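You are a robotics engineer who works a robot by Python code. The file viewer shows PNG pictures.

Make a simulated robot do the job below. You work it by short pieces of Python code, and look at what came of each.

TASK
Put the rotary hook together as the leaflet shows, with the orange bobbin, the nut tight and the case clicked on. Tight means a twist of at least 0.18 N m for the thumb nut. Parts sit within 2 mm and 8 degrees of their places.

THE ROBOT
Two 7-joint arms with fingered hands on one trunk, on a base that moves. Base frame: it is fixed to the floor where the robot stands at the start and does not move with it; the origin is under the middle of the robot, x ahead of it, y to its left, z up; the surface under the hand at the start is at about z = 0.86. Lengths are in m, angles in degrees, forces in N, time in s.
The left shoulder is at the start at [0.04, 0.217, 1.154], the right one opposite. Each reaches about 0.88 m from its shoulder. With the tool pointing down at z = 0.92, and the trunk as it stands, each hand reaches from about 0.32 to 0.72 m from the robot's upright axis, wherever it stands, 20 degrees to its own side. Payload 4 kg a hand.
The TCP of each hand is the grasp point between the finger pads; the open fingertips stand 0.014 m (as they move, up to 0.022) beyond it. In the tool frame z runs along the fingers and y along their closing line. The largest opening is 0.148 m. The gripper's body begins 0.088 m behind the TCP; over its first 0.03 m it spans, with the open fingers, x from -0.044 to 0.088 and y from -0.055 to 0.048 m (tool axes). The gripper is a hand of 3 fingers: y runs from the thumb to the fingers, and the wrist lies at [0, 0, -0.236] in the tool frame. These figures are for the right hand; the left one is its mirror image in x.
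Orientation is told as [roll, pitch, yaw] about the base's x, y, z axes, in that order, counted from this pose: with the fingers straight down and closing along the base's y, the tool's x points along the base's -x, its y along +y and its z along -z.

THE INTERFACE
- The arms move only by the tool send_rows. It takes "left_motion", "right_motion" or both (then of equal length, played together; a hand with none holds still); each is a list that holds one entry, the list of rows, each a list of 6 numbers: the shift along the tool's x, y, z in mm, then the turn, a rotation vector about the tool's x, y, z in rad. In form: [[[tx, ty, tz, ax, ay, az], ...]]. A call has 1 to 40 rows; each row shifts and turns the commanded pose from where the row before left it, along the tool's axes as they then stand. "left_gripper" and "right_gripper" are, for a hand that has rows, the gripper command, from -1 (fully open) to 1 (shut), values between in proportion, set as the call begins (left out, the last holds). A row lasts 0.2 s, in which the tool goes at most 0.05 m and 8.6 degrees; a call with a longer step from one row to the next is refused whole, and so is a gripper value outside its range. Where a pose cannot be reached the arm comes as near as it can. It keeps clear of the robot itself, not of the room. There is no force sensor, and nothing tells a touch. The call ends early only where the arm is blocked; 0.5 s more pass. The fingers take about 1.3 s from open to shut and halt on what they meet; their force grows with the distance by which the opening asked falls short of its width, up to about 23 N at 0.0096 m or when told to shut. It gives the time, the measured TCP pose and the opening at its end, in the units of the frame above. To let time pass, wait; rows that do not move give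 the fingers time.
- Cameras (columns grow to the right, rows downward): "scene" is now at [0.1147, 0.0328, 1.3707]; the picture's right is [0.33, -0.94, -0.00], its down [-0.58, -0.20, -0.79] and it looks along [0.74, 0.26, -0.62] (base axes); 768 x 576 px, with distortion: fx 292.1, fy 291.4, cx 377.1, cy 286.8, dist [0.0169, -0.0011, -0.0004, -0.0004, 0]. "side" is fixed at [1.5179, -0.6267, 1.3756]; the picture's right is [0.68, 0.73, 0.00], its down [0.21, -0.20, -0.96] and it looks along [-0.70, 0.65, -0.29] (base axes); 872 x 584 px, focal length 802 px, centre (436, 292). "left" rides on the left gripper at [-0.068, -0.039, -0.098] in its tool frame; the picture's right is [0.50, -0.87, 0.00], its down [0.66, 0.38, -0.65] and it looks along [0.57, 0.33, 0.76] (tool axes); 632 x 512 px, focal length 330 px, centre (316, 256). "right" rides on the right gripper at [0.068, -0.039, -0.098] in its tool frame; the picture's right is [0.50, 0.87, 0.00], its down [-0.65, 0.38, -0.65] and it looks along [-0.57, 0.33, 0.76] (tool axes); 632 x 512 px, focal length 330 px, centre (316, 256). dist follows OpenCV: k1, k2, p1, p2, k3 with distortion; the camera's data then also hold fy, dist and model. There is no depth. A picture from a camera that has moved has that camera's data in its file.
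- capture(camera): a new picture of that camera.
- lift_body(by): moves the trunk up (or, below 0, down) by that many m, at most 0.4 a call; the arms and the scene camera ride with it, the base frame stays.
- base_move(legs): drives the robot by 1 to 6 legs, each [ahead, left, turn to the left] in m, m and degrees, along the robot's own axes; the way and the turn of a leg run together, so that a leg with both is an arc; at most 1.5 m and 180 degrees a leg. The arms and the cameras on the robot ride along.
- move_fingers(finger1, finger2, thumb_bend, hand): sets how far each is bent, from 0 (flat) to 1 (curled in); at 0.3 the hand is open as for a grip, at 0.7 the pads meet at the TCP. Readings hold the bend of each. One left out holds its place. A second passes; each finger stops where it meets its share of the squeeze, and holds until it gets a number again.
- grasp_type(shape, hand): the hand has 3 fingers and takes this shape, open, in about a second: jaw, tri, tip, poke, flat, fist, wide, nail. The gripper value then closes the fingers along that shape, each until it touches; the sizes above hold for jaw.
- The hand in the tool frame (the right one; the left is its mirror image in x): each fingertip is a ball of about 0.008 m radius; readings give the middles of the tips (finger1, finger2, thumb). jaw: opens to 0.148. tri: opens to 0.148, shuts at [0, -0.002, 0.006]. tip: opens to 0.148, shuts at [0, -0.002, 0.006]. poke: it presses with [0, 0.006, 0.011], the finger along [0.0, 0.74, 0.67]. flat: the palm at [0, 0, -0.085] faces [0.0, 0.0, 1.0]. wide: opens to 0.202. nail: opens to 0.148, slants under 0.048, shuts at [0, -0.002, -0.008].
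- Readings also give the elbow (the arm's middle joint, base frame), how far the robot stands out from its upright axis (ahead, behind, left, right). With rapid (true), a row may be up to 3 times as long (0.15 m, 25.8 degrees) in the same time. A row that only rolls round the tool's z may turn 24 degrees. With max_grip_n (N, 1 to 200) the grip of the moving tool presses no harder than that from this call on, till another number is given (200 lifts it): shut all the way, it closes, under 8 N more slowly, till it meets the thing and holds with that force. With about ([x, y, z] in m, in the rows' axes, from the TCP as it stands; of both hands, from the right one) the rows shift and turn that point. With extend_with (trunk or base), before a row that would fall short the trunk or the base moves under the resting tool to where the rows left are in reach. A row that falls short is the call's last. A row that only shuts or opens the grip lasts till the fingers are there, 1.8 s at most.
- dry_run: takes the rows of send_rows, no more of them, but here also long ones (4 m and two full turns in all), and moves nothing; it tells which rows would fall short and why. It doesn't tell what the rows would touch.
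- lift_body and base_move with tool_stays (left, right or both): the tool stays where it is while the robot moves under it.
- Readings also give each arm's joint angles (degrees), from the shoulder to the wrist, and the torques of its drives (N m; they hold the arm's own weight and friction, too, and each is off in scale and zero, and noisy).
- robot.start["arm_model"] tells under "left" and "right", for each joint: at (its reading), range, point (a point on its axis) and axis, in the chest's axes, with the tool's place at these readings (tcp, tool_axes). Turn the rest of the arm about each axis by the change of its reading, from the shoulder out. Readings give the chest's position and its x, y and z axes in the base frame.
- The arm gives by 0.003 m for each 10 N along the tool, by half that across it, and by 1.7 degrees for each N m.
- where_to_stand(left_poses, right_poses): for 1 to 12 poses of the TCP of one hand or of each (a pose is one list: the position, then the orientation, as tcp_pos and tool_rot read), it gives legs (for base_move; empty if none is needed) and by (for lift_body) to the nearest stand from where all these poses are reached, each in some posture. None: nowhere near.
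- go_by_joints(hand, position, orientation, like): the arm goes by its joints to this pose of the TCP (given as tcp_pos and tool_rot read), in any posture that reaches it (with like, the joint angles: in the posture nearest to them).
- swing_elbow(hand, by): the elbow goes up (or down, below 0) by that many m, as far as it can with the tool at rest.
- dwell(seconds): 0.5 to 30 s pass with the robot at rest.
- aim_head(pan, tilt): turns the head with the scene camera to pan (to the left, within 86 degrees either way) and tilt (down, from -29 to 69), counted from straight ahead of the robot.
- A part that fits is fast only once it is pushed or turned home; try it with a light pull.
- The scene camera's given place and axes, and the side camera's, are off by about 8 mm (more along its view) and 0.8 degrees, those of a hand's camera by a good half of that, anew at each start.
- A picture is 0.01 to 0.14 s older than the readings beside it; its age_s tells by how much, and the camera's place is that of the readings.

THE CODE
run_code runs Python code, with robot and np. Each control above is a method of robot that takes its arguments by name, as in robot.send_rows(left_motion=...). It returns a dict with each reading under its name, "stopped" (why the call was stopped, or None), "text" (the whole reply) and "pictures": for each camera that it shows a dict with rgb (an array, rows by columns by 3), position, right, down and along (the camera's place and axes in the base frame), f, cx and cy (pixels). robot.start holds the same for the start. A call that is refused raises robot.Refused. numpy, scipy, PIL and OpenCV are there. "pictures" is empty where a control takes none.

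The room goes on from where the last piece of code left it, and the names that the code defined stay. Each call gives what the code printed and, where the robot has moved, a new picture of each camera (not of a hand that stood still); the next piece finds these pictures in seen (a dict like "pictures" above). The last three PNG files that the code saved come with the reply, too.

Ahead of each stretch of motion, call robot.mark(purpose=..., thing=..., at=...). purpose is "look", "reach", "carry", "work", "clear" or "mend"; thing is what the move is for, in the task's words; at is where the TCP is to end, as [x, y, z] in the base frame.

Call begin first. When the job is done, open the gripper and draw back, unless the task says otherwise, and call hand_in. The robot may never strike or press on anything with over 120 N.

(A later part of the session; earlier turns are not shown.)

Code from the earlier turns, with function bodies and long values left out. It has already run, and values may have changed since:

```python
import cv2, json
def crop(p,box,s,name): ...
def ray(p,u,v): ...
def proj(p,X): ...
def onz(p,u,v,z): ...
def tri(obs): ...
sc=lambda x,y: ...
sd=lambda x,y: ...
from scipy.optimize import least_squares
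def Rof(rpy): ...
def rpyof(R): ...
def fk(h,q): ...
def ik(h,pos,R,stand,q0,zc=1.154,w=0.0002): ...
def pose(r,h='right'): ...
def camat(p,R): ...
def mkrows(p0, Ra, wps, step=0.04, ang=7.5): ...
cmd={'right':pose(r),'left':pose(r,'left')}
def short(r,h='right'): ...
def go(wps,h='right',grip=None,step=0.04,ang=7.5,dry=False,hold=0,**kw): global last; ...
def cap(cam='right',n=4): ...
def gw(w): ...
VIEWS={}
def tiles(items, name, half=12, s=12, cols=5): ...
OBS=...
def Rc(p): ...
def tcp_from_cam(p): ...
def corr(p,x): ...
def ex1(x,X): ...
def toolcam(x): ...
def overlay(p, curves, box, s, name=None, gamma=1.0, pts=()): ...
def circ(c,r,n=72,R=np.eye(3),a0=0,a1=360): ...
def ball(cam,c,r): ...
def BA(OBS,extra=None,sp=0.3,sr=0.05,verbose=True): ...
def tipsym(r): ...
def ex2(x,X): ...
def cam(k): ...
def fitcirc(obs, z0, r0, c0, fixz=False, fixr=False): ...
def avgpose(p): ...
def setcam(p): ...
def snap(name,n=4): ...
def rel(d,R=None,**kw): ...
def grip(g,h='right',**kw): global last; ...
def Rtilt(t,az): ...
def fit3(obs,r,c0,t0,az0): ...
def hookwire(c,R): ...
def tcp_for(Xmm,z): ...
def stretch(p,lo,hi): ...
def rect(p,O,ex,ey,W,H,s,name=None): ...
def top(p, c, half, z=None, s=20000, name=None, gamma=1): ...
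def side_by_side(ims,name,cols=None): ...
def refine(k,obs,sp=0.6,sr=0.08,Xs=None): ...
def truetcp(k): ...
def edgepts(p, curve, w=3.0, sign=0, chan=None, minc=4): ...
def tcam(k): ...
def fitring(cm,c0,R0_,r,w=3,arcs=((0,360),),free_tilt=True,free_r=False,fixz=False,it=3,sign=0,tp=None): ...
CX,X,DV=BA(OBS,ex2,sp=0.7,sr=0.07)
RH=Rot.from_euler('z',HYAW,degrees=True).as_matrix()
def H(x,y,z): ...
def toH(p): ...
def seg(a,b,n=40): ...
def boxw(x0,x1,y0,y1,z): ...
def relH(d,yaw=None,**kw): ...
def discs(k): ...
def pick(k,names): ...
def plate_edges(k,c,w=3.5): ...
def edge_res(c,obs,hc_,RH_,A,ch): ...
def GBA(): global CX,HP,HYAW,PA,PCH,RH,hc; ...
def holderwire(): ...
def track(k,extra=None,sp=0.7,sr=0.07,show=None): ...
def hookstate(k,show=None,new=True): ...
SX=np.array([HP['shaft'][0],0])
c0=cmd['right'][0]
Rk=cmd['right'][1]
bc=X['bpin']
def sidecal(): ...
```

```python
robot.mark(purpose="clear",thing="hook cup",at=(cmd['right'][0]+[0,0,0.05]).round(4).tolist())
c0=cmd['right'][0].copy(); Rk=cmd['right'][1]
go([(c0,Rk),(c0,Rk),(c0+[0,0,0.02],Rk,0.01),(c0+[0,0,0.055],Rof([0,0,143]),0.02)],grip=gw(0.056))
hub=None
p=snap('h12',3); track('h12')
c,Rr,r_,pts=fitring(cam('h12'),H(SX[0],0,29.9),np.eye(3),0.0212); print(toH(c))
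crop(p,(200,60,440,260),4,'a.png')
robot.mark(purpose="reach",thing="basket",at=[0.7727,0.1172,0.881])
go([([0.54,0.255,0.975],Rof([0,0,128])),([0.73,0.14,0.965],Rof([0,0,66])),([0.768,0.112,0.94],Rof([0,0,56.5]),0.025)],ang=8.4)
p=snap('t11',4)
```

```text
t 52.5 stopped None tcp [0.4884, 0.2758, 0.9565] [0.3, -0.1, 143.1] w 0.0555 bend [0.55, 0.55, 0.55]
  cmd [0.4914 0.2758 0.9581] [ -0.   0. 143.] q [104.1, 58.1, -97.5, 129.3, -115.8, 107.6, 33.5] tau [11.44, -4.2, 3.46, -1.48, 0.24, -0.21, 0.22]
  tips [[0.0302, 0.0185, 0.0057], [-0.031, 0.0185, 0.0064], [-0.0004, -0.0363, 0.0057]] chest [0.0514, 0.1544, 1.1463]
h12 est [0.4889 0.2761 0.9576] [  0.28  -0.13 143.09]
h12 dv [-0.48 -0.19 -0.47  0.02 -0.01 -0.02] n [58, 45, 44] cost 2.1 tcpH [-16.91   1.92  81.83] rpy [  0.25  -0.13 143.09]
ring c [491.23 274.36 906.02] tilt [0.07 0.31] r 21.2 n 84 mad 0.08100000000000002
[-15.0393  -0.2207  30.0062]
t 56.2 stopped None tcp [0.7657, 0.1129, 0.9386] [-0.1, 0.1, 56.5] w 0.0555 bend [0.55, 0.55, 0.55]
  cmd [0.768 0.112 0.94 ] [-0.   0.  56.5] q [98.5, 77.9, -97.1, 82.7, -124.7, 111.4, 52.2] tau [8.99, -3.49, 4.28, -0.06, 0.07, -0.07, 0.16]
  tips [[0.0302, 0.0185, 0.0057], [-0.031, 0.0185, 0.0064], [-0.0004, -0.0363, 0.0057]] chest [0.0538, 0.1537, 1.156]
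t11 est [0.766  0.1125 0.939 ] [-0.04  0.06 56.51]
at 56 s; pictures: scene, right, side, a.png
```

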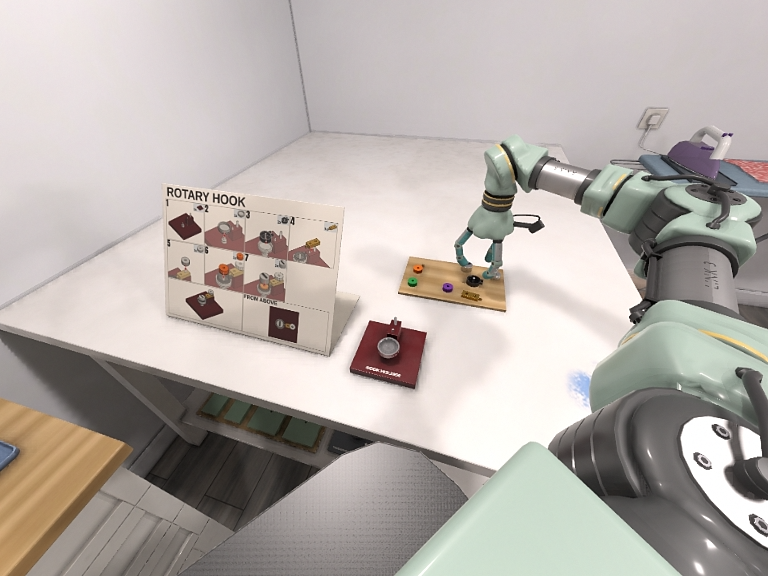

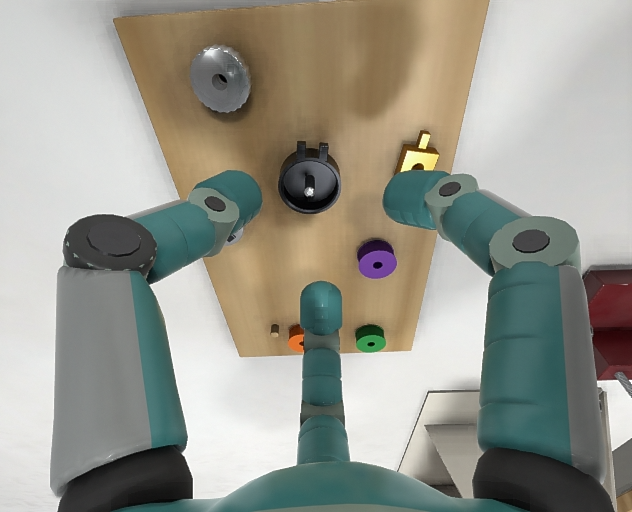

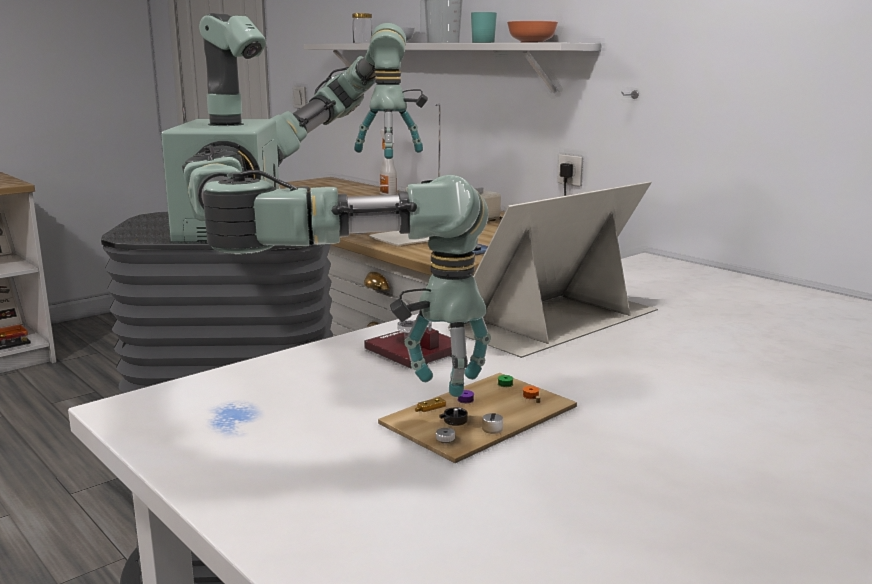

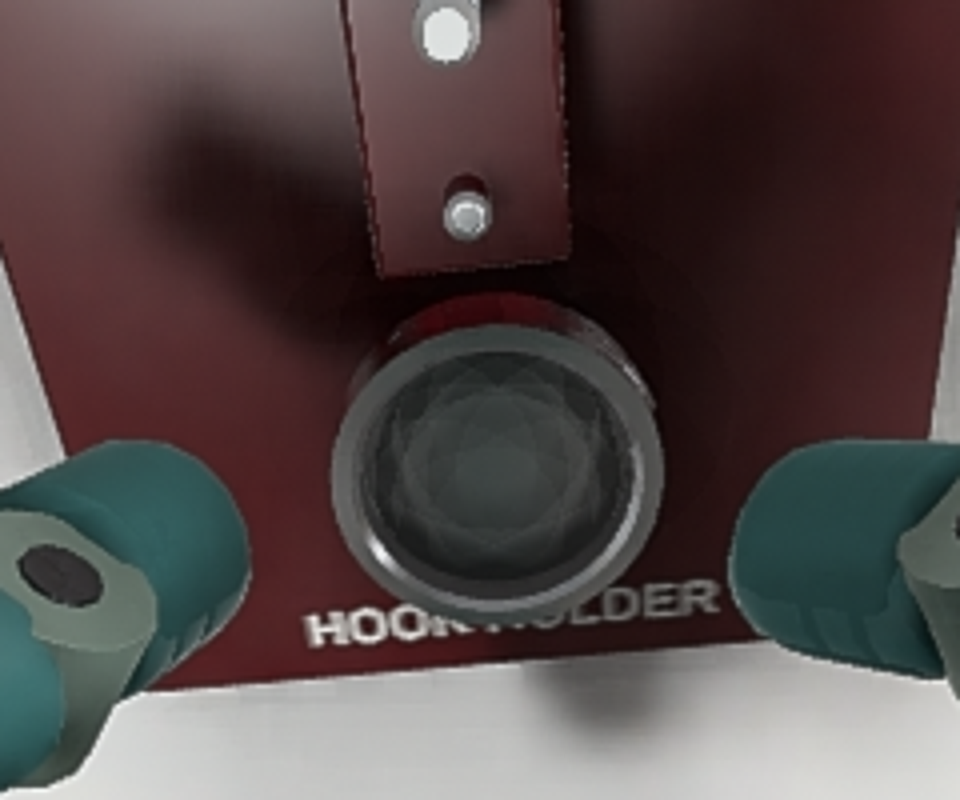

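```python
def blob(k,uv,rad=9):
    g=VIEWS[k]['rgb'].astype(float).max(2); u,v=int(uv[0]),int(uv[1]); w=g[max(0,v-rad):v+rad+1,max(0,u-rad):u+rad+1]
    th=(np.percentile(w,8)+np.percentile(w,85))/2; m=(w<th).astype(np.uint8); n,lab=cv2.connectedComponents(m)
    l=lab[v-max(0,v-rad),u-max(0,u-rad)]
    if l==0: return None
    mm=lab==l
    if mm[0].any() or mm[-1].any() or mm[:,0].any() or mm[:,-1].any(): return None
    yy,xx=np.nonzero(mm); return (xx.mean()+max(0,u-rad)+.5,yy.mean()+max(0,v-rad)+.5)
TRAY=lambda:[X['tA'],X['tB'],X['tC'],X['tA']+X['tC']-X['tB']]
def tray_edges(k,c,w):
    v=VIEWS[k]; g=v['rgb'].astype(float); C=TRAY(); ctr=np.mean(C,0); obs=[]
    for i in range(4):
        a,b=C[i],C[(i+1)%4]; n=(a+b)/2-ctr; n/=np.linalg.norm(n)
        if (c['position']-a)@n>0.002: continue
        P3=seg(a,b,80)[2:-2]; P3=P3[(P3-c['position'])@c['along']>0.05]
        cv_=proj(c,P3); cv_=cv_[(cv_[:,0]>9)&(cv_[:,0]<623)&(cv_[:,1]>9)&(cv_[:,1]<503)]
        if len(cv_)<4: continue
        pts=edgepts(v,cv_,w,minc=25)
        if len(pts)==0: continue
        T=cv_[-1]-cv_[0]; N=np.array([T[1],-T[0]])/np.linalg.norm(T)
        q=proj(c,np.array([P3[len(P3)//2],P3[len(P3)//2]+n*0.005]))
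        if N@(q[1]-q[0])<0: N=-N
        def col(q): return g[np.clip(q[:,1].astype(int),0,511),np.clip(q[:,0].astype(int),0,631)]
        ci,co=col(pts-3.5*N),col(pts+3.5*N)
        ok=(ci[:,0]>ci[:,2]*1.3)&(ci[:,0]>ci[:,1])&(ci[:,1]>ci[:,2]*1.1)&(np.abs(co[:,0]-co[:,2])<0.08*co[:,1])&(co[:,2]>ci[:,2]+30)
        if ok.sum()>3: obs.append((a,b,pts[ok]))
    return obs
MARKS=['purple','green','orange']
def ttrack(k,extra=None,sp=0.7,sr=0.07):
    d=np.zeros(6); v=VIEWS[k]
    for w in(6,2.5):
        c=corr(v,CX+d); obs=tray_edges(k,c,w); pts=list(extra or [])
        for n in MARKS:
            uv=proj(c,X[n])[0]; dep=(X[n]-c['position'])@c['along']
            if 16<uv[0]<616 and 16<uv[1]<496 and dep>0:
                b=blob(k,uv,int(0.0055/dep*330*1.25)+1)
                if b is not None and np.linalg.norm(np.array(b)-uv)<w: pts.append((X[n],b))
        def f(d):
            c=corr(v,CX+d); out=[d[:3]/sp,d[3:]/sr]; Rm=np.stack([c['right'],c['down'],c['along']],1)
            for a,b,q in obs:
                m=Rm.T@np.cross(a-c['position'],b-c['position']); m/=np.linalg.norm(m[:2])
                out.append(np.c_[(q-[316,256]),np.full(len(q),330.)]@m/(0.3*np.sqrt(max(1,len(q)/3))))
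            for Xp,uv in pts: out.append((proj(c,Xp)[0]-uv)/0.3)
            return np.concatenate(out)
        s=least_squares(f,d,loss='soft_l1'); d=s.x
    DV[k]=d; t,R=truetcp(k)
    print(k,'dv',d.round(2),'n',[len(o[2]) for o in obs],len(pts),'cost %.1f'%s.cost,'tcp',(t*1000).round(2),'rpy',rpyof(R).round(2),'cmd-tcp',((cmd['right'][0]-t)*1000).round(2))
    return t,R
for k in('t1','t4','t7','t11'): print(DV.get(k)); t,R=ttrack(k)
OFF=cmd['right'][0]-t
last=robot.grasp_type(shape='nail',hand='right'); short(last)
p=snap('t12',3); ttrack('t12')
go([(np.array([*bc[:2],0.903])+OFF,cmd['right'][1],0.01)],grip=gw(0.046))
p=snap('t13',4); ttrack('t13')
VIEWS['s13']=cap('side',4); crop(VIEWS['s13'],(400,330,510,440),9,'a.png')
```

```text
[-0.1466 -0.913  -0.1025  0.012  -0.037   0.0704]
t1 dv [ 0.02 -1.02  0.27  0.02 -0.12  0.07] n [54, 61, 34, 29] 2 cost 6.5 tcp [776.16 182.34 955.24] rpy [ 0.21  0.03 -0.15] cmd-tcp [ -8.16 -70.34 -15.24]
[-0.037  -0.0524 -0.1962  0.0061  0.0137 -0.0337]
t4 dv [ 0.   -0.39  0.38 -0.   -0.03 -0.02] n [51, 45, 20] 2 cost 3.2 tcp [784.94 207.05 964.86] rpy [-0.2  -0.02 -0.1 ] cmd-tcp [-16.94 -95.05 -24.86]
[-0.4751 -0.1469  0.3229  0.0007 -0.0365  0.0084]
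t7 dv [-0.42 -0.52  0.97 -0.   -0.03 -0.03] n [46, 40, 11] 3 cost 6.2 tcp [788.94 201.15 886.28] rpy [-0.2   0.03 -0.08] cmd-tcp [-20.94 -89.15  53.72]
None
t11 dv [-0.21 -0.54  1.27  0.02  0.    0.01] n [47, 62, 61] 2 cost 4.1 tcp [766.19 112.88 937.7 ] rpy [-0.04  0.08 56.5 ] cmd-tcp [ 1.81 -0.88  2.3 ]
t 57.1 stopped None tcp [0.7656, 0.113, 0.9388] [-0.1, 0.1, 56.5] w 0.1374 bend [0.31, 0.31, 0.33]
  cmd [0.768 0.112 0.94 ] [-0.   0.  56.5] q [98.5, 77.9, -97.1, 82.8, -124.7, 111.5, 52.2] tau [8.99, -3.91, 4.2, -0.41, 0.13, -0.15, 0.18]
  tips [[0.0704, 0.0408, 0.0056], [-0.0697, 0.0397, 0.0057], [0.0001, -0.0802, 0.0057]] chest [0.0538, 0.1537, 1.156]
t12 est [0.7659 0.1126 0.9392] [-0.04  0.06 56.52]
t12 dv [-0.16 -0.26  1.45  0.04  0.01  0.01] n [48, 73, 75] 2 cost 4.4 tcp [766.04 113.24 937.92] rpy [-0.04  0.1  56.51] cmd-tcp [ 1.96 -1.24  2.08]
t 58.7 stopped None tcp [0.7725, 0.117, 0.9041] [0.0, 0.1, 56.5] w 0.0725 bend [0.55, 0.56, 0.48]
  cmd [0.7745 0.1163 0.9053] [-0.   0.  56.5] q [93.0, 76.8, -96.7, 80.7, -121.5, 104.4, 54.7] tau [9.54, -1.65, 4.66, -0.1, 0.02, -0.17, 0.21]
  tips [[0.0329, 0.0192, 0.0012], [-0.0325, 0.0176, -0.0005], [0.0, -0.049, 0.0067]] chest [0.0538, 0.1538, 1.156]
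t13 est [0.7724 0.1171 0.9043] [ 0.    0.08 56.6 ]
t13 dv [ 0.12 -0.53  0.13  0.04 -0.01  0.03] n [45, 61, 62] 2 cost 4.3 tcp [772.27 116.71 903.82] rpy [-0.01  0.12 56.57] cmd-tcp [ 2.19 -0.41  1.48]
at 59 s; pictures: scene, right, side, a.png
```

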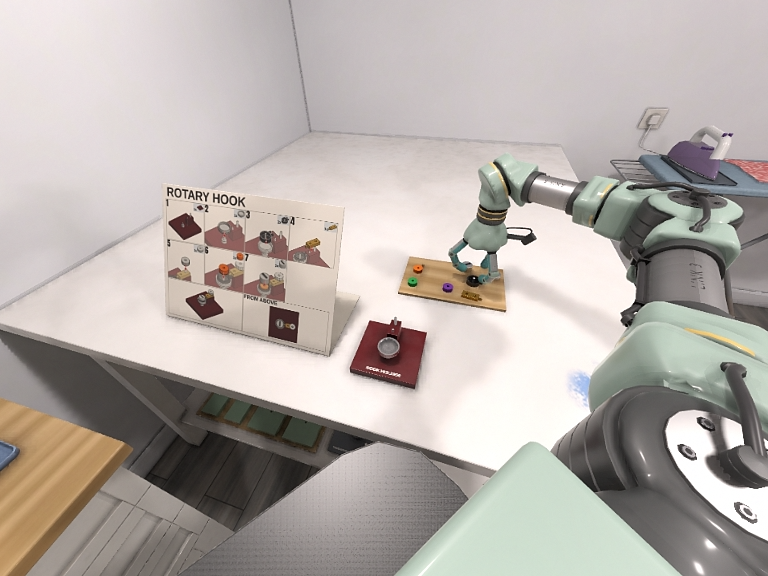

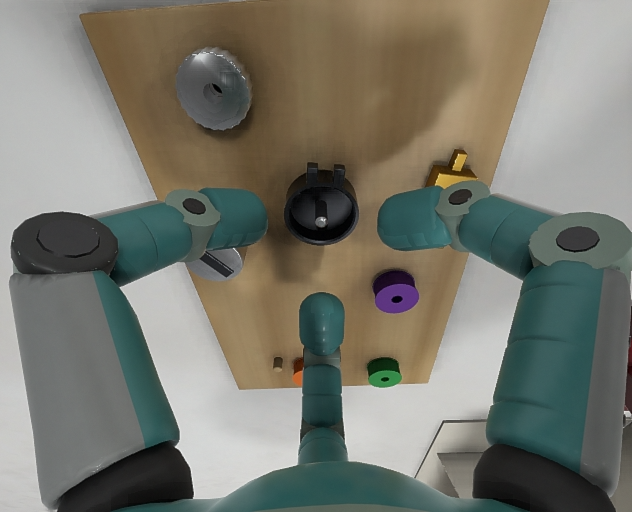

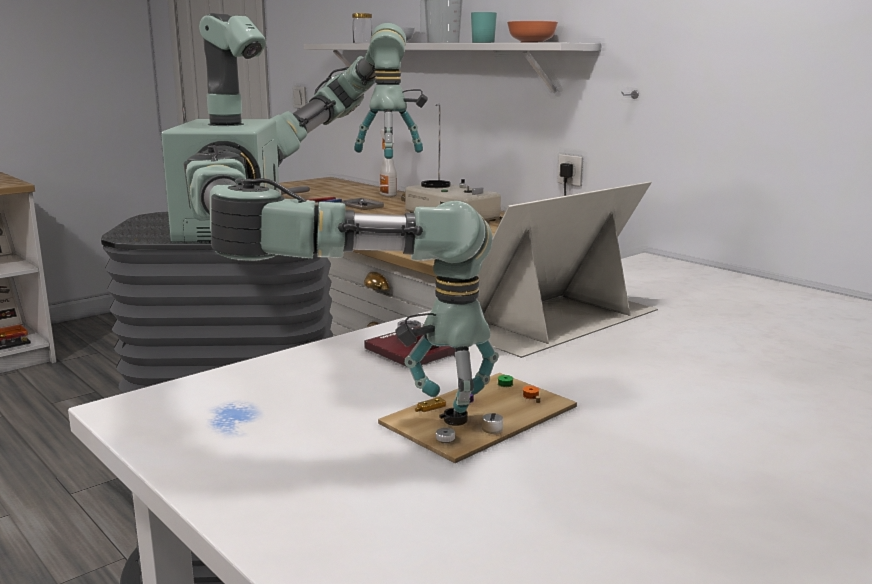

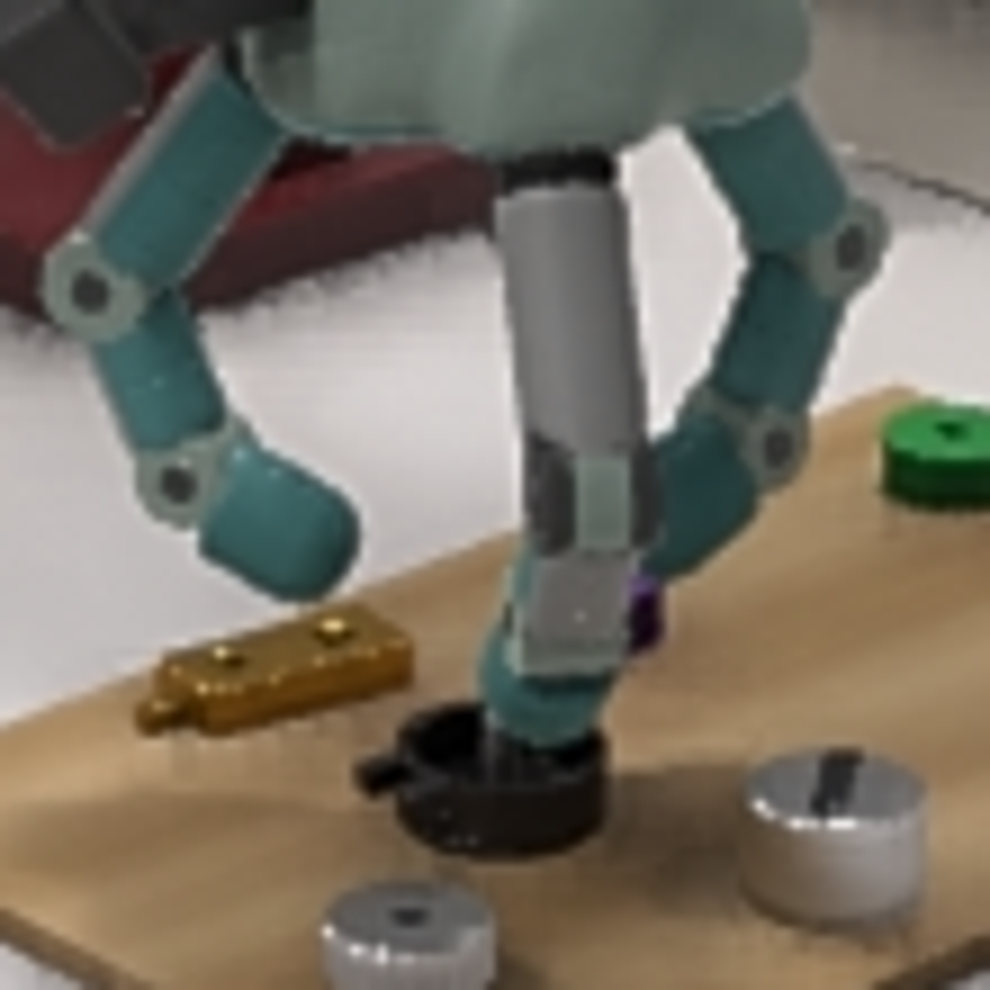

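```python
last=robot.dwell(seconds=0.5); short(last)
p=snap('t13',4); t,R=ttrack('t13'); T=np.array(last['right_fingertips'])
VIEWS['s13']=cap('side',6)
overlay(cam('s13'),[(ball(cam('s13'),t+R@q,0.008),'yellow') for q in T]+[(np.array([t+R@q]),'red') for q in T],(400,345,490,430),12,'a.png',0.7)
overlay(cam('t13'),[(ball(cam('t13'),t+R@q,0.008),'yellow') for q in T],(170,140,490,370),4.5,'b.png',0.7);
```

```text
t 59.7 stopped None tcp [0.7726, 0.1168, 0.9043] [-0.1, 0.1, 56.5] w 0.0467 bend [0.63, 0.63, 0.5]
  cmd [0.7745 0.1163 0.9053] [-0.   0.  56.5] q [93.0, 76.8, -96.7, 80.7, -121.6, 104.4, 54.7] tau [9.31, -1.9, 4.11, -0.45, 0.1, -0.13, 0.22]
  tips [[0.0257, 0.0135, -0.0091], [-0.0256, 0.0129, -0.0086], [-0.0002, -0.031, -0.0057]] chest [0.0538, 0.1538, 1.156]
t13 est [0.7724 0.1169 0.9045] [-0.05  0.08 56.6 ]
t13 dv [ 0.19 -0.52  0.27  0.02 -0.01  0.04] n [45, 59, 62] 2 cost 4.3 tcp [772.26 116.69 903.9 ] rpy [-0.04  0.11 56.56] cmd-tcp [ 2.2 -0.4  1.4]
at 60 s; pictures: scene, right, side, a.png, b.png
```

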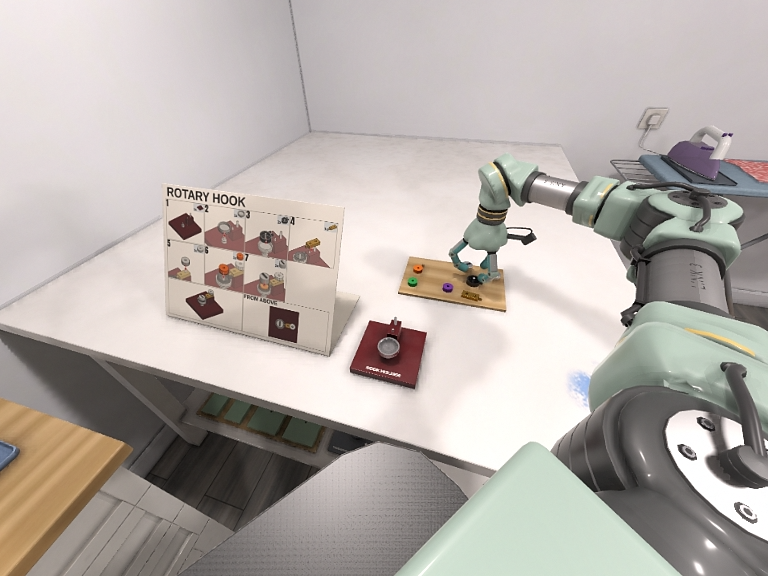

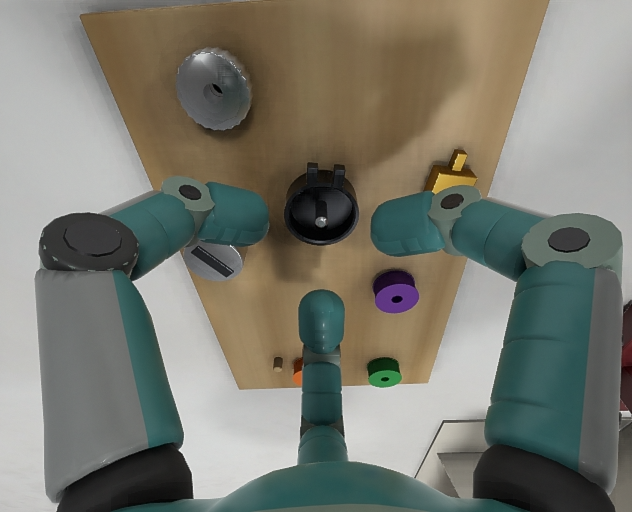

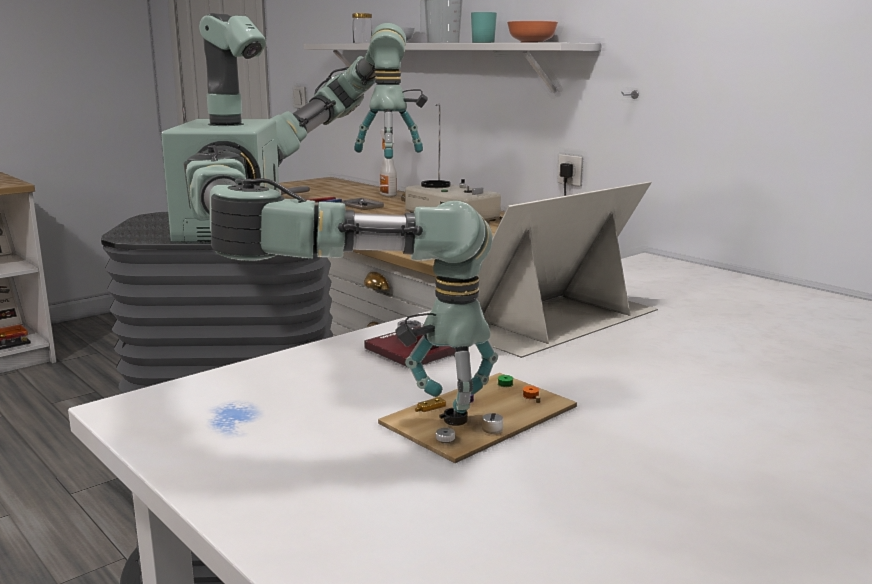

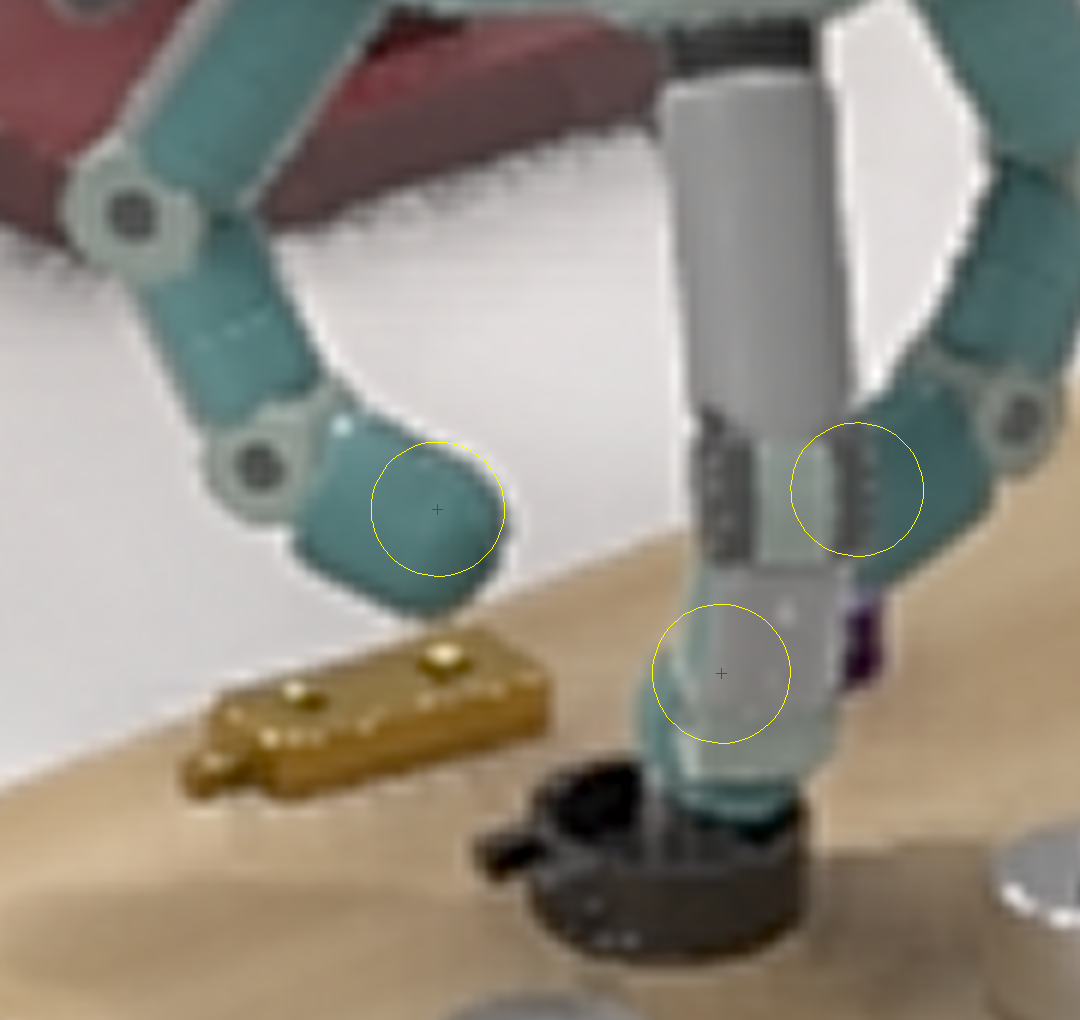

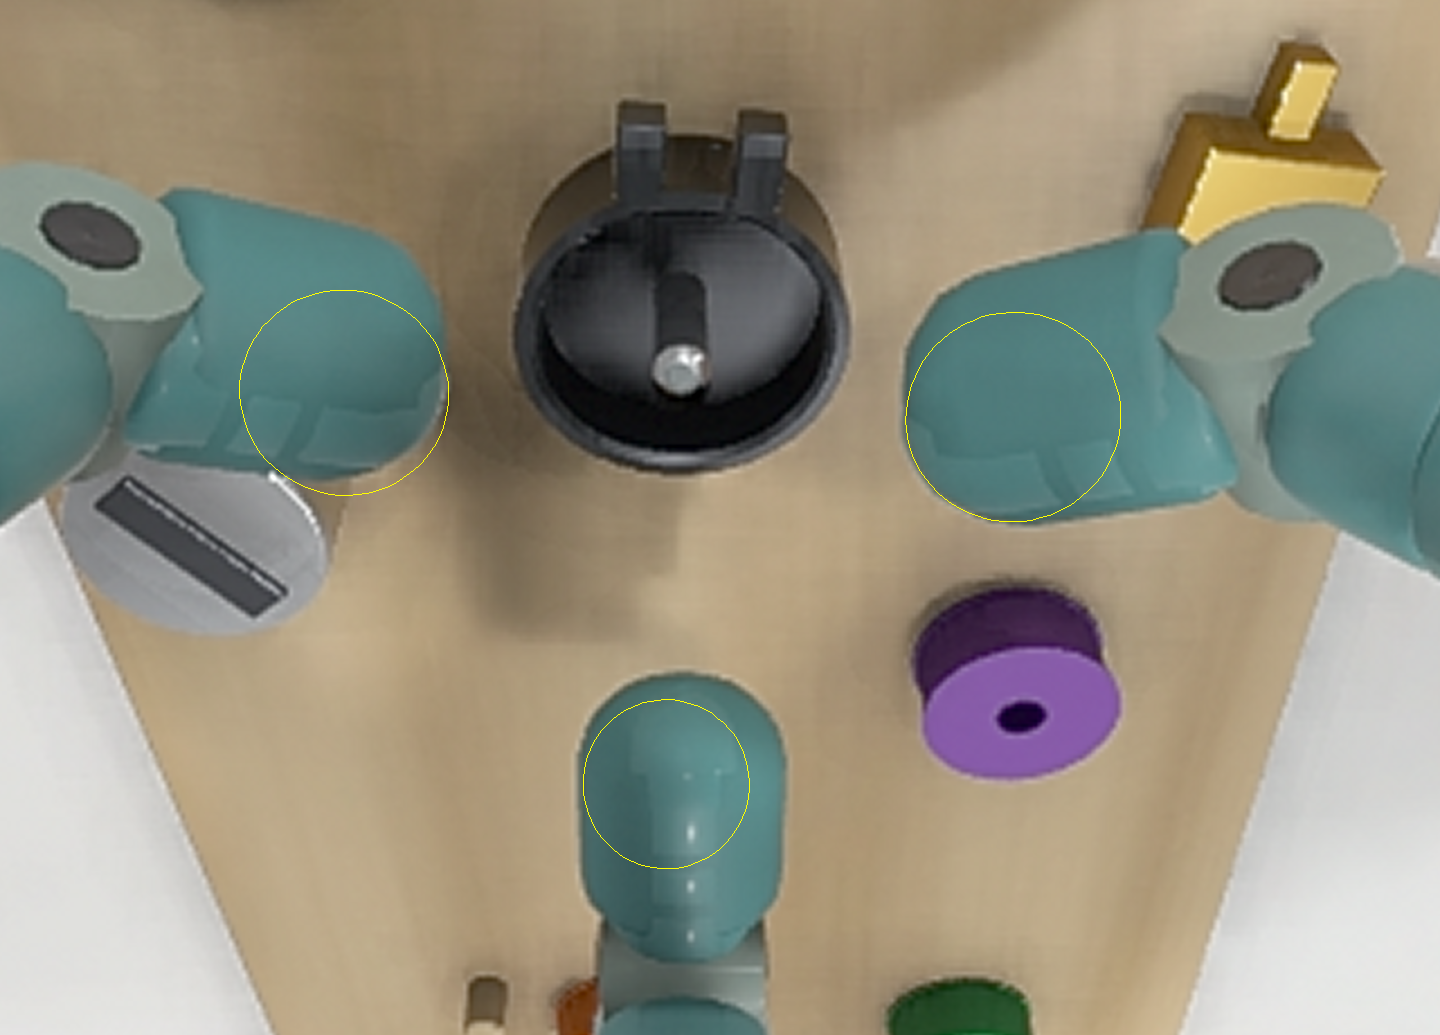

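```python
side_by_side([top(cam(k),[0.715,0.112,0],0.035,0.8725,s=8000,gamma=0.7) for k in('t12','t11','t1')]+[top(cam(k),X['nut'],0.035,None,s=8000,gamma=0.7) for k in('t12','t13','t1')],'a.png',3)
overlay(cam('t12'),[],(380,110,480,220),10,'b.png',0.7)
overlay(cam('s0'),[],(408,390,464,448),18,'c.png',0.7);
```

```text
at 60 s; pictures: a.png, b.png, c.png
```

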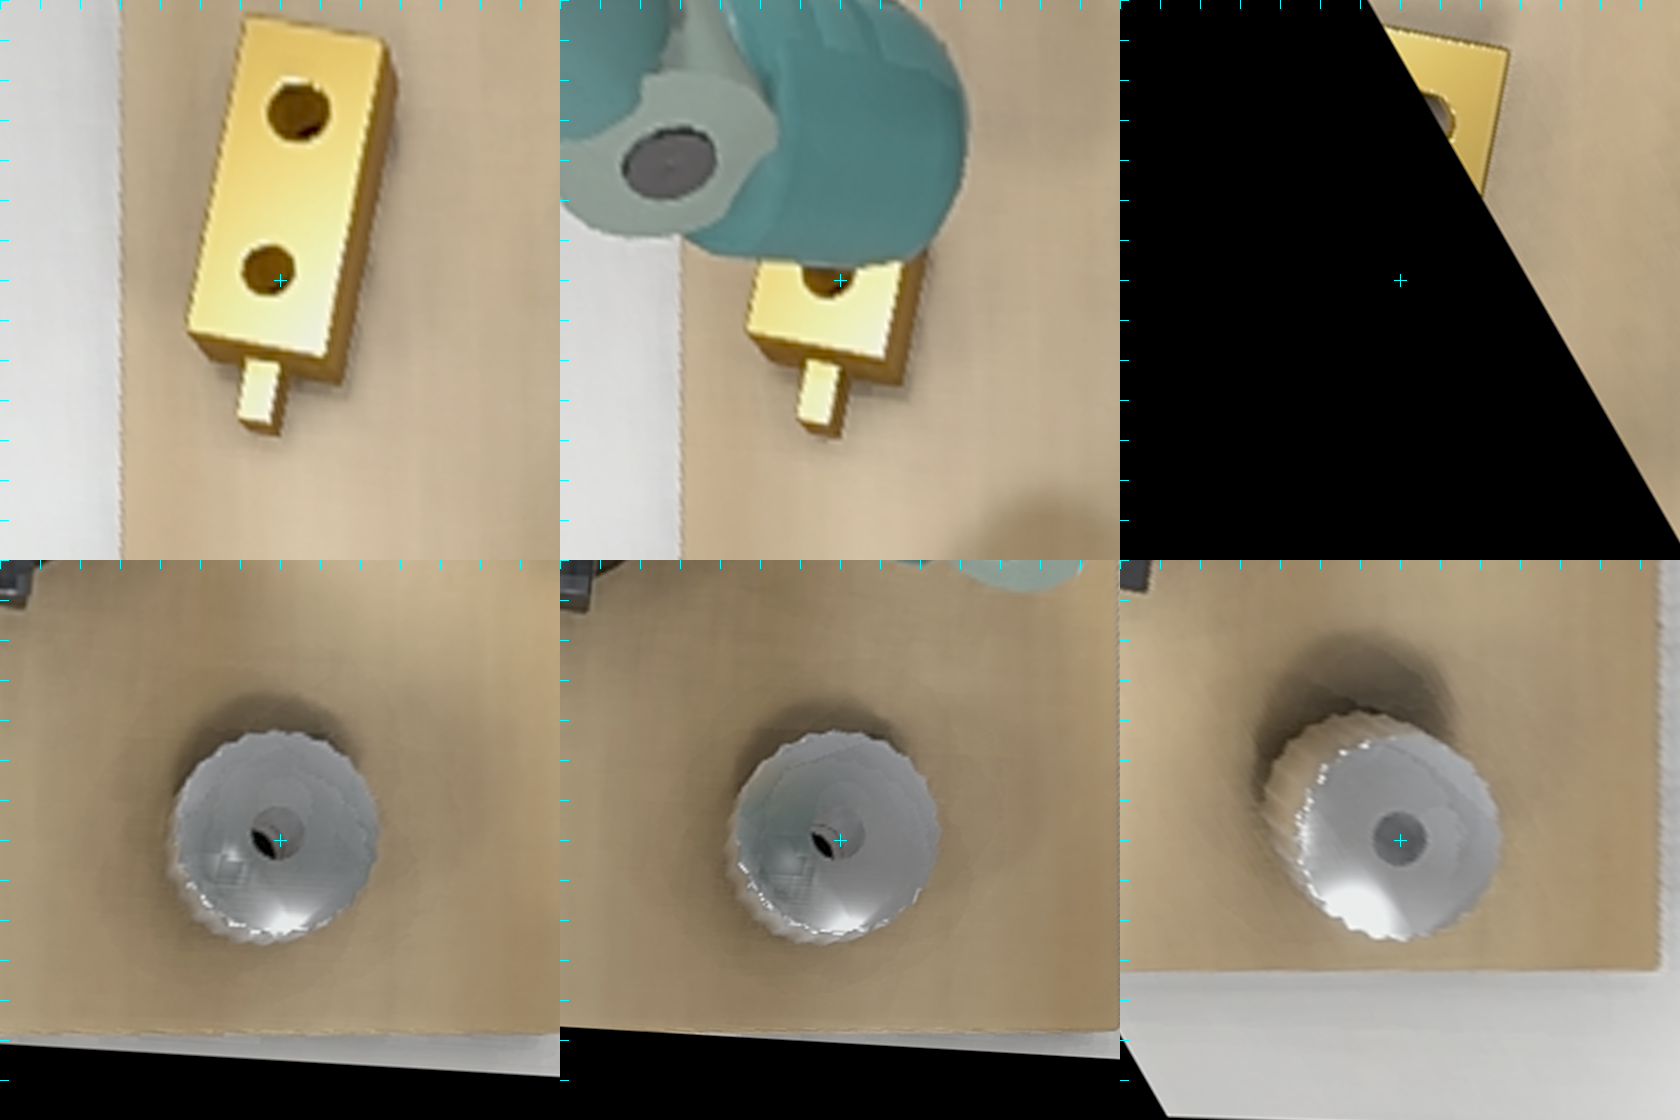

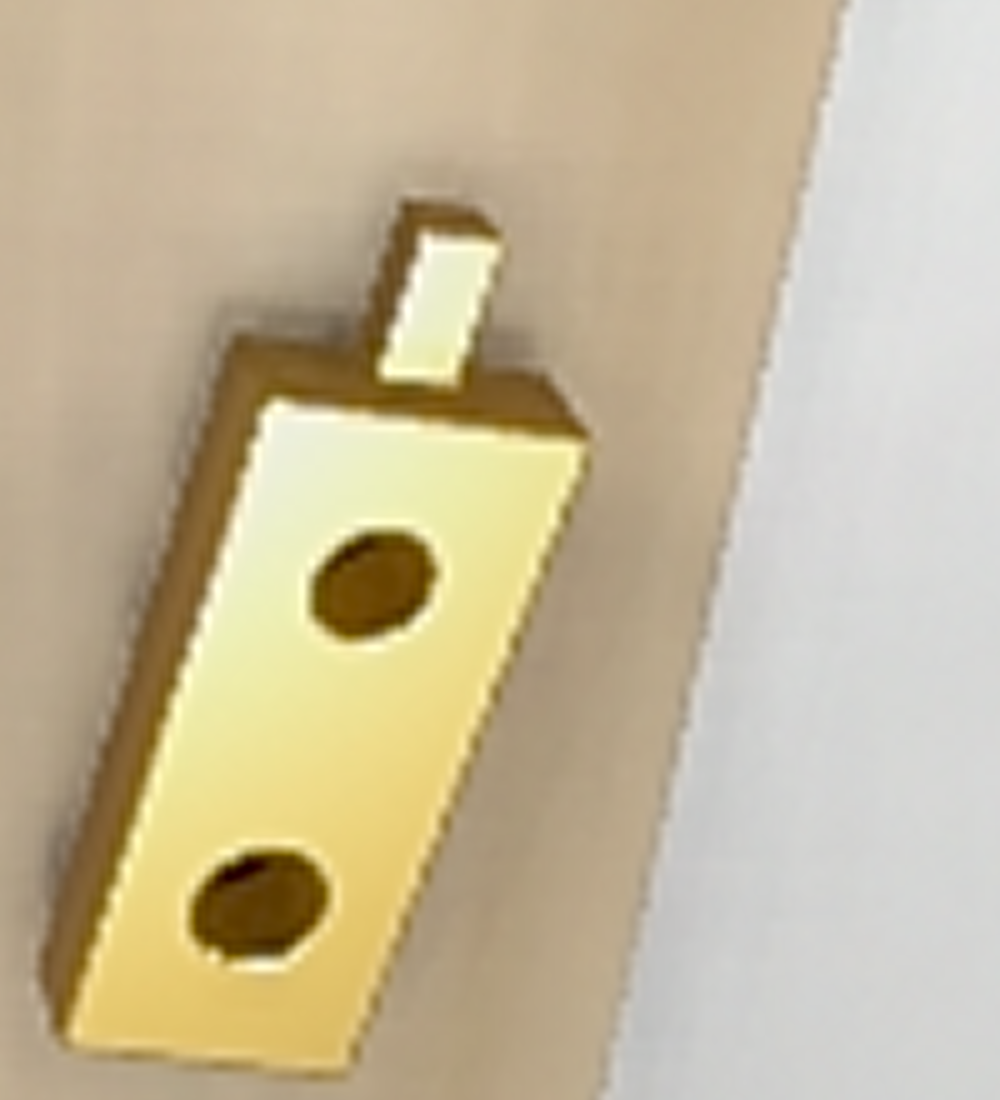

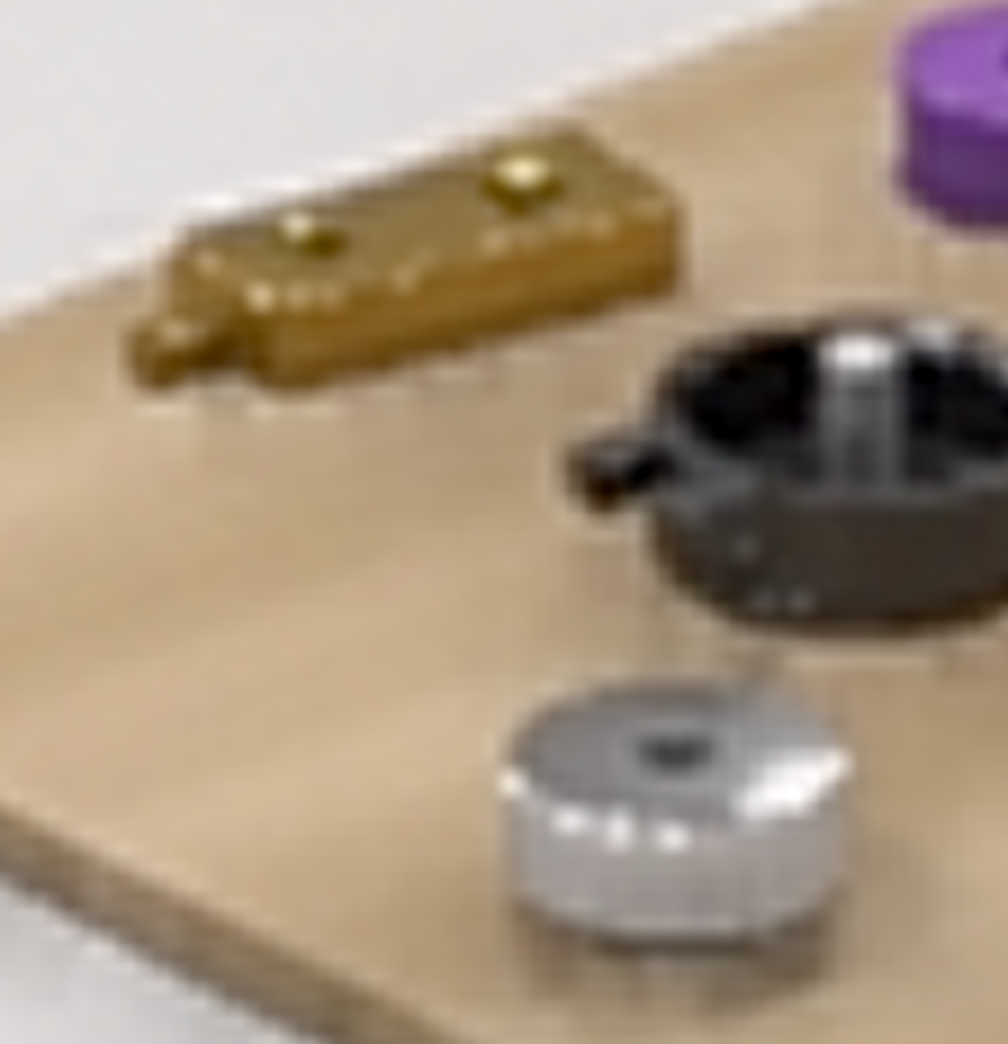

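```python
c_,R_,r_,_=fitring(cam('t13'),[*bc[:2],0.8775],np.eye(3),0.017,w=2,arcs=((-50,210),),free_tilt=False,free_r=True,fixz=True)
BC=c_.copy()
OFF=cmd['right'][0]-truetcp('t13')[0]
go([(np.array([*BC[:2],0.885])+OFF,cmd['right'][1],0.01),(np.array([*BC[:2],0.8735])+OFF,cmd['right'][1],0.006)])
snap('t14',2); t,R=ttrack('t14'); d0=cmd['right'][0][2]-t[2]
for i in range(5):
    rel([0,0,-0.0015]); k='t15_%d'%i; snap(k,2); t,R=ttrack(k)
    if cmd['right'][0][2]-t[2]<d0-0.0007 or last['right_fingertips'][2][2]<-0.0068: break
VIEWS['s15']=cap('side',4); crop(VIEWS['s15'],(400,360,510,450),10,'a.png')
```

```text
ring c [772.28 118.21 877.5 ] tilt [-0. -0.] r 17.22 n 65 mad 0.057999999999999996
t 61.0 stopped None tcp [0.7714, 0.1177, 0.8725] [-0.1, 0.1, 56.5] w 0.0474 bend [0.61, 0.62, 0.5]
  cmd [0.7745 0.1178 0.8749] [-0.   0.  56.5] q [92.7, 76.1, -101.8, 80.2, -117.4, 97.2, 58.0] tau [9.16, -1.88, 4.59, -0.2, 0.14, -0.21, 0.2]
  tips [[0.0274, 0.0151, -0.0083], [-0.0269, 0.0146, -0.0079], [0.0, -0.031, -0.0077]] chest [0.0534, 0.1538, 1.1536]
t14 est [0.772  0.1185 0.8731] [-0.05  0.06 56.55]
t14 dv [-0.38  0.24 -0.44  0.04  0.01  0.04] n [45, 58, 64] 2 cost 7.0 tcp [772.33 118.32 873.57] rpy [-0.04  0.11 56.52] cmd-tcp [ 2.15 -0.51  1.33]
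t 61.5 stopped None tcp [0.7722, 0.1182, 0.8731] [-0.1, 0.1, 56.5] w 0.0474 bend [0.61, 0.62, 0.5]
  cmd [0.7745 0.1178 0.8734] [-0.   0.  56.5] q [92.5, 76.1, -101.7, 80.0, -117.3, 97.0, 58.0] tau [9.03, -2.37, 4.31, -0.72, 0.19, -0.22, 0.11]
  tips [[0.0274, 0.0151, -0.0083], [-0.0269, 0.0146, -0.0079], [0.0, -0.031, -0.0077]] chest [0.0533, 0.1538, 1.1536]
t15_0 est [0.7722 0.1186 0.8728] [-0.01  0.09 56.54]
t15_0 dv [-0.5  -0.24 -0.03  0.02  0.    0.02] n [44, 58, 64] 2 cost 7.0 tcp [772.69 118.34 872.68] rpy [-0.01  0.11 56.52] cmd-tcp [ 1.79 -0.53  0.72]
at 62 s; pictures: scene, right, side, a.png
```

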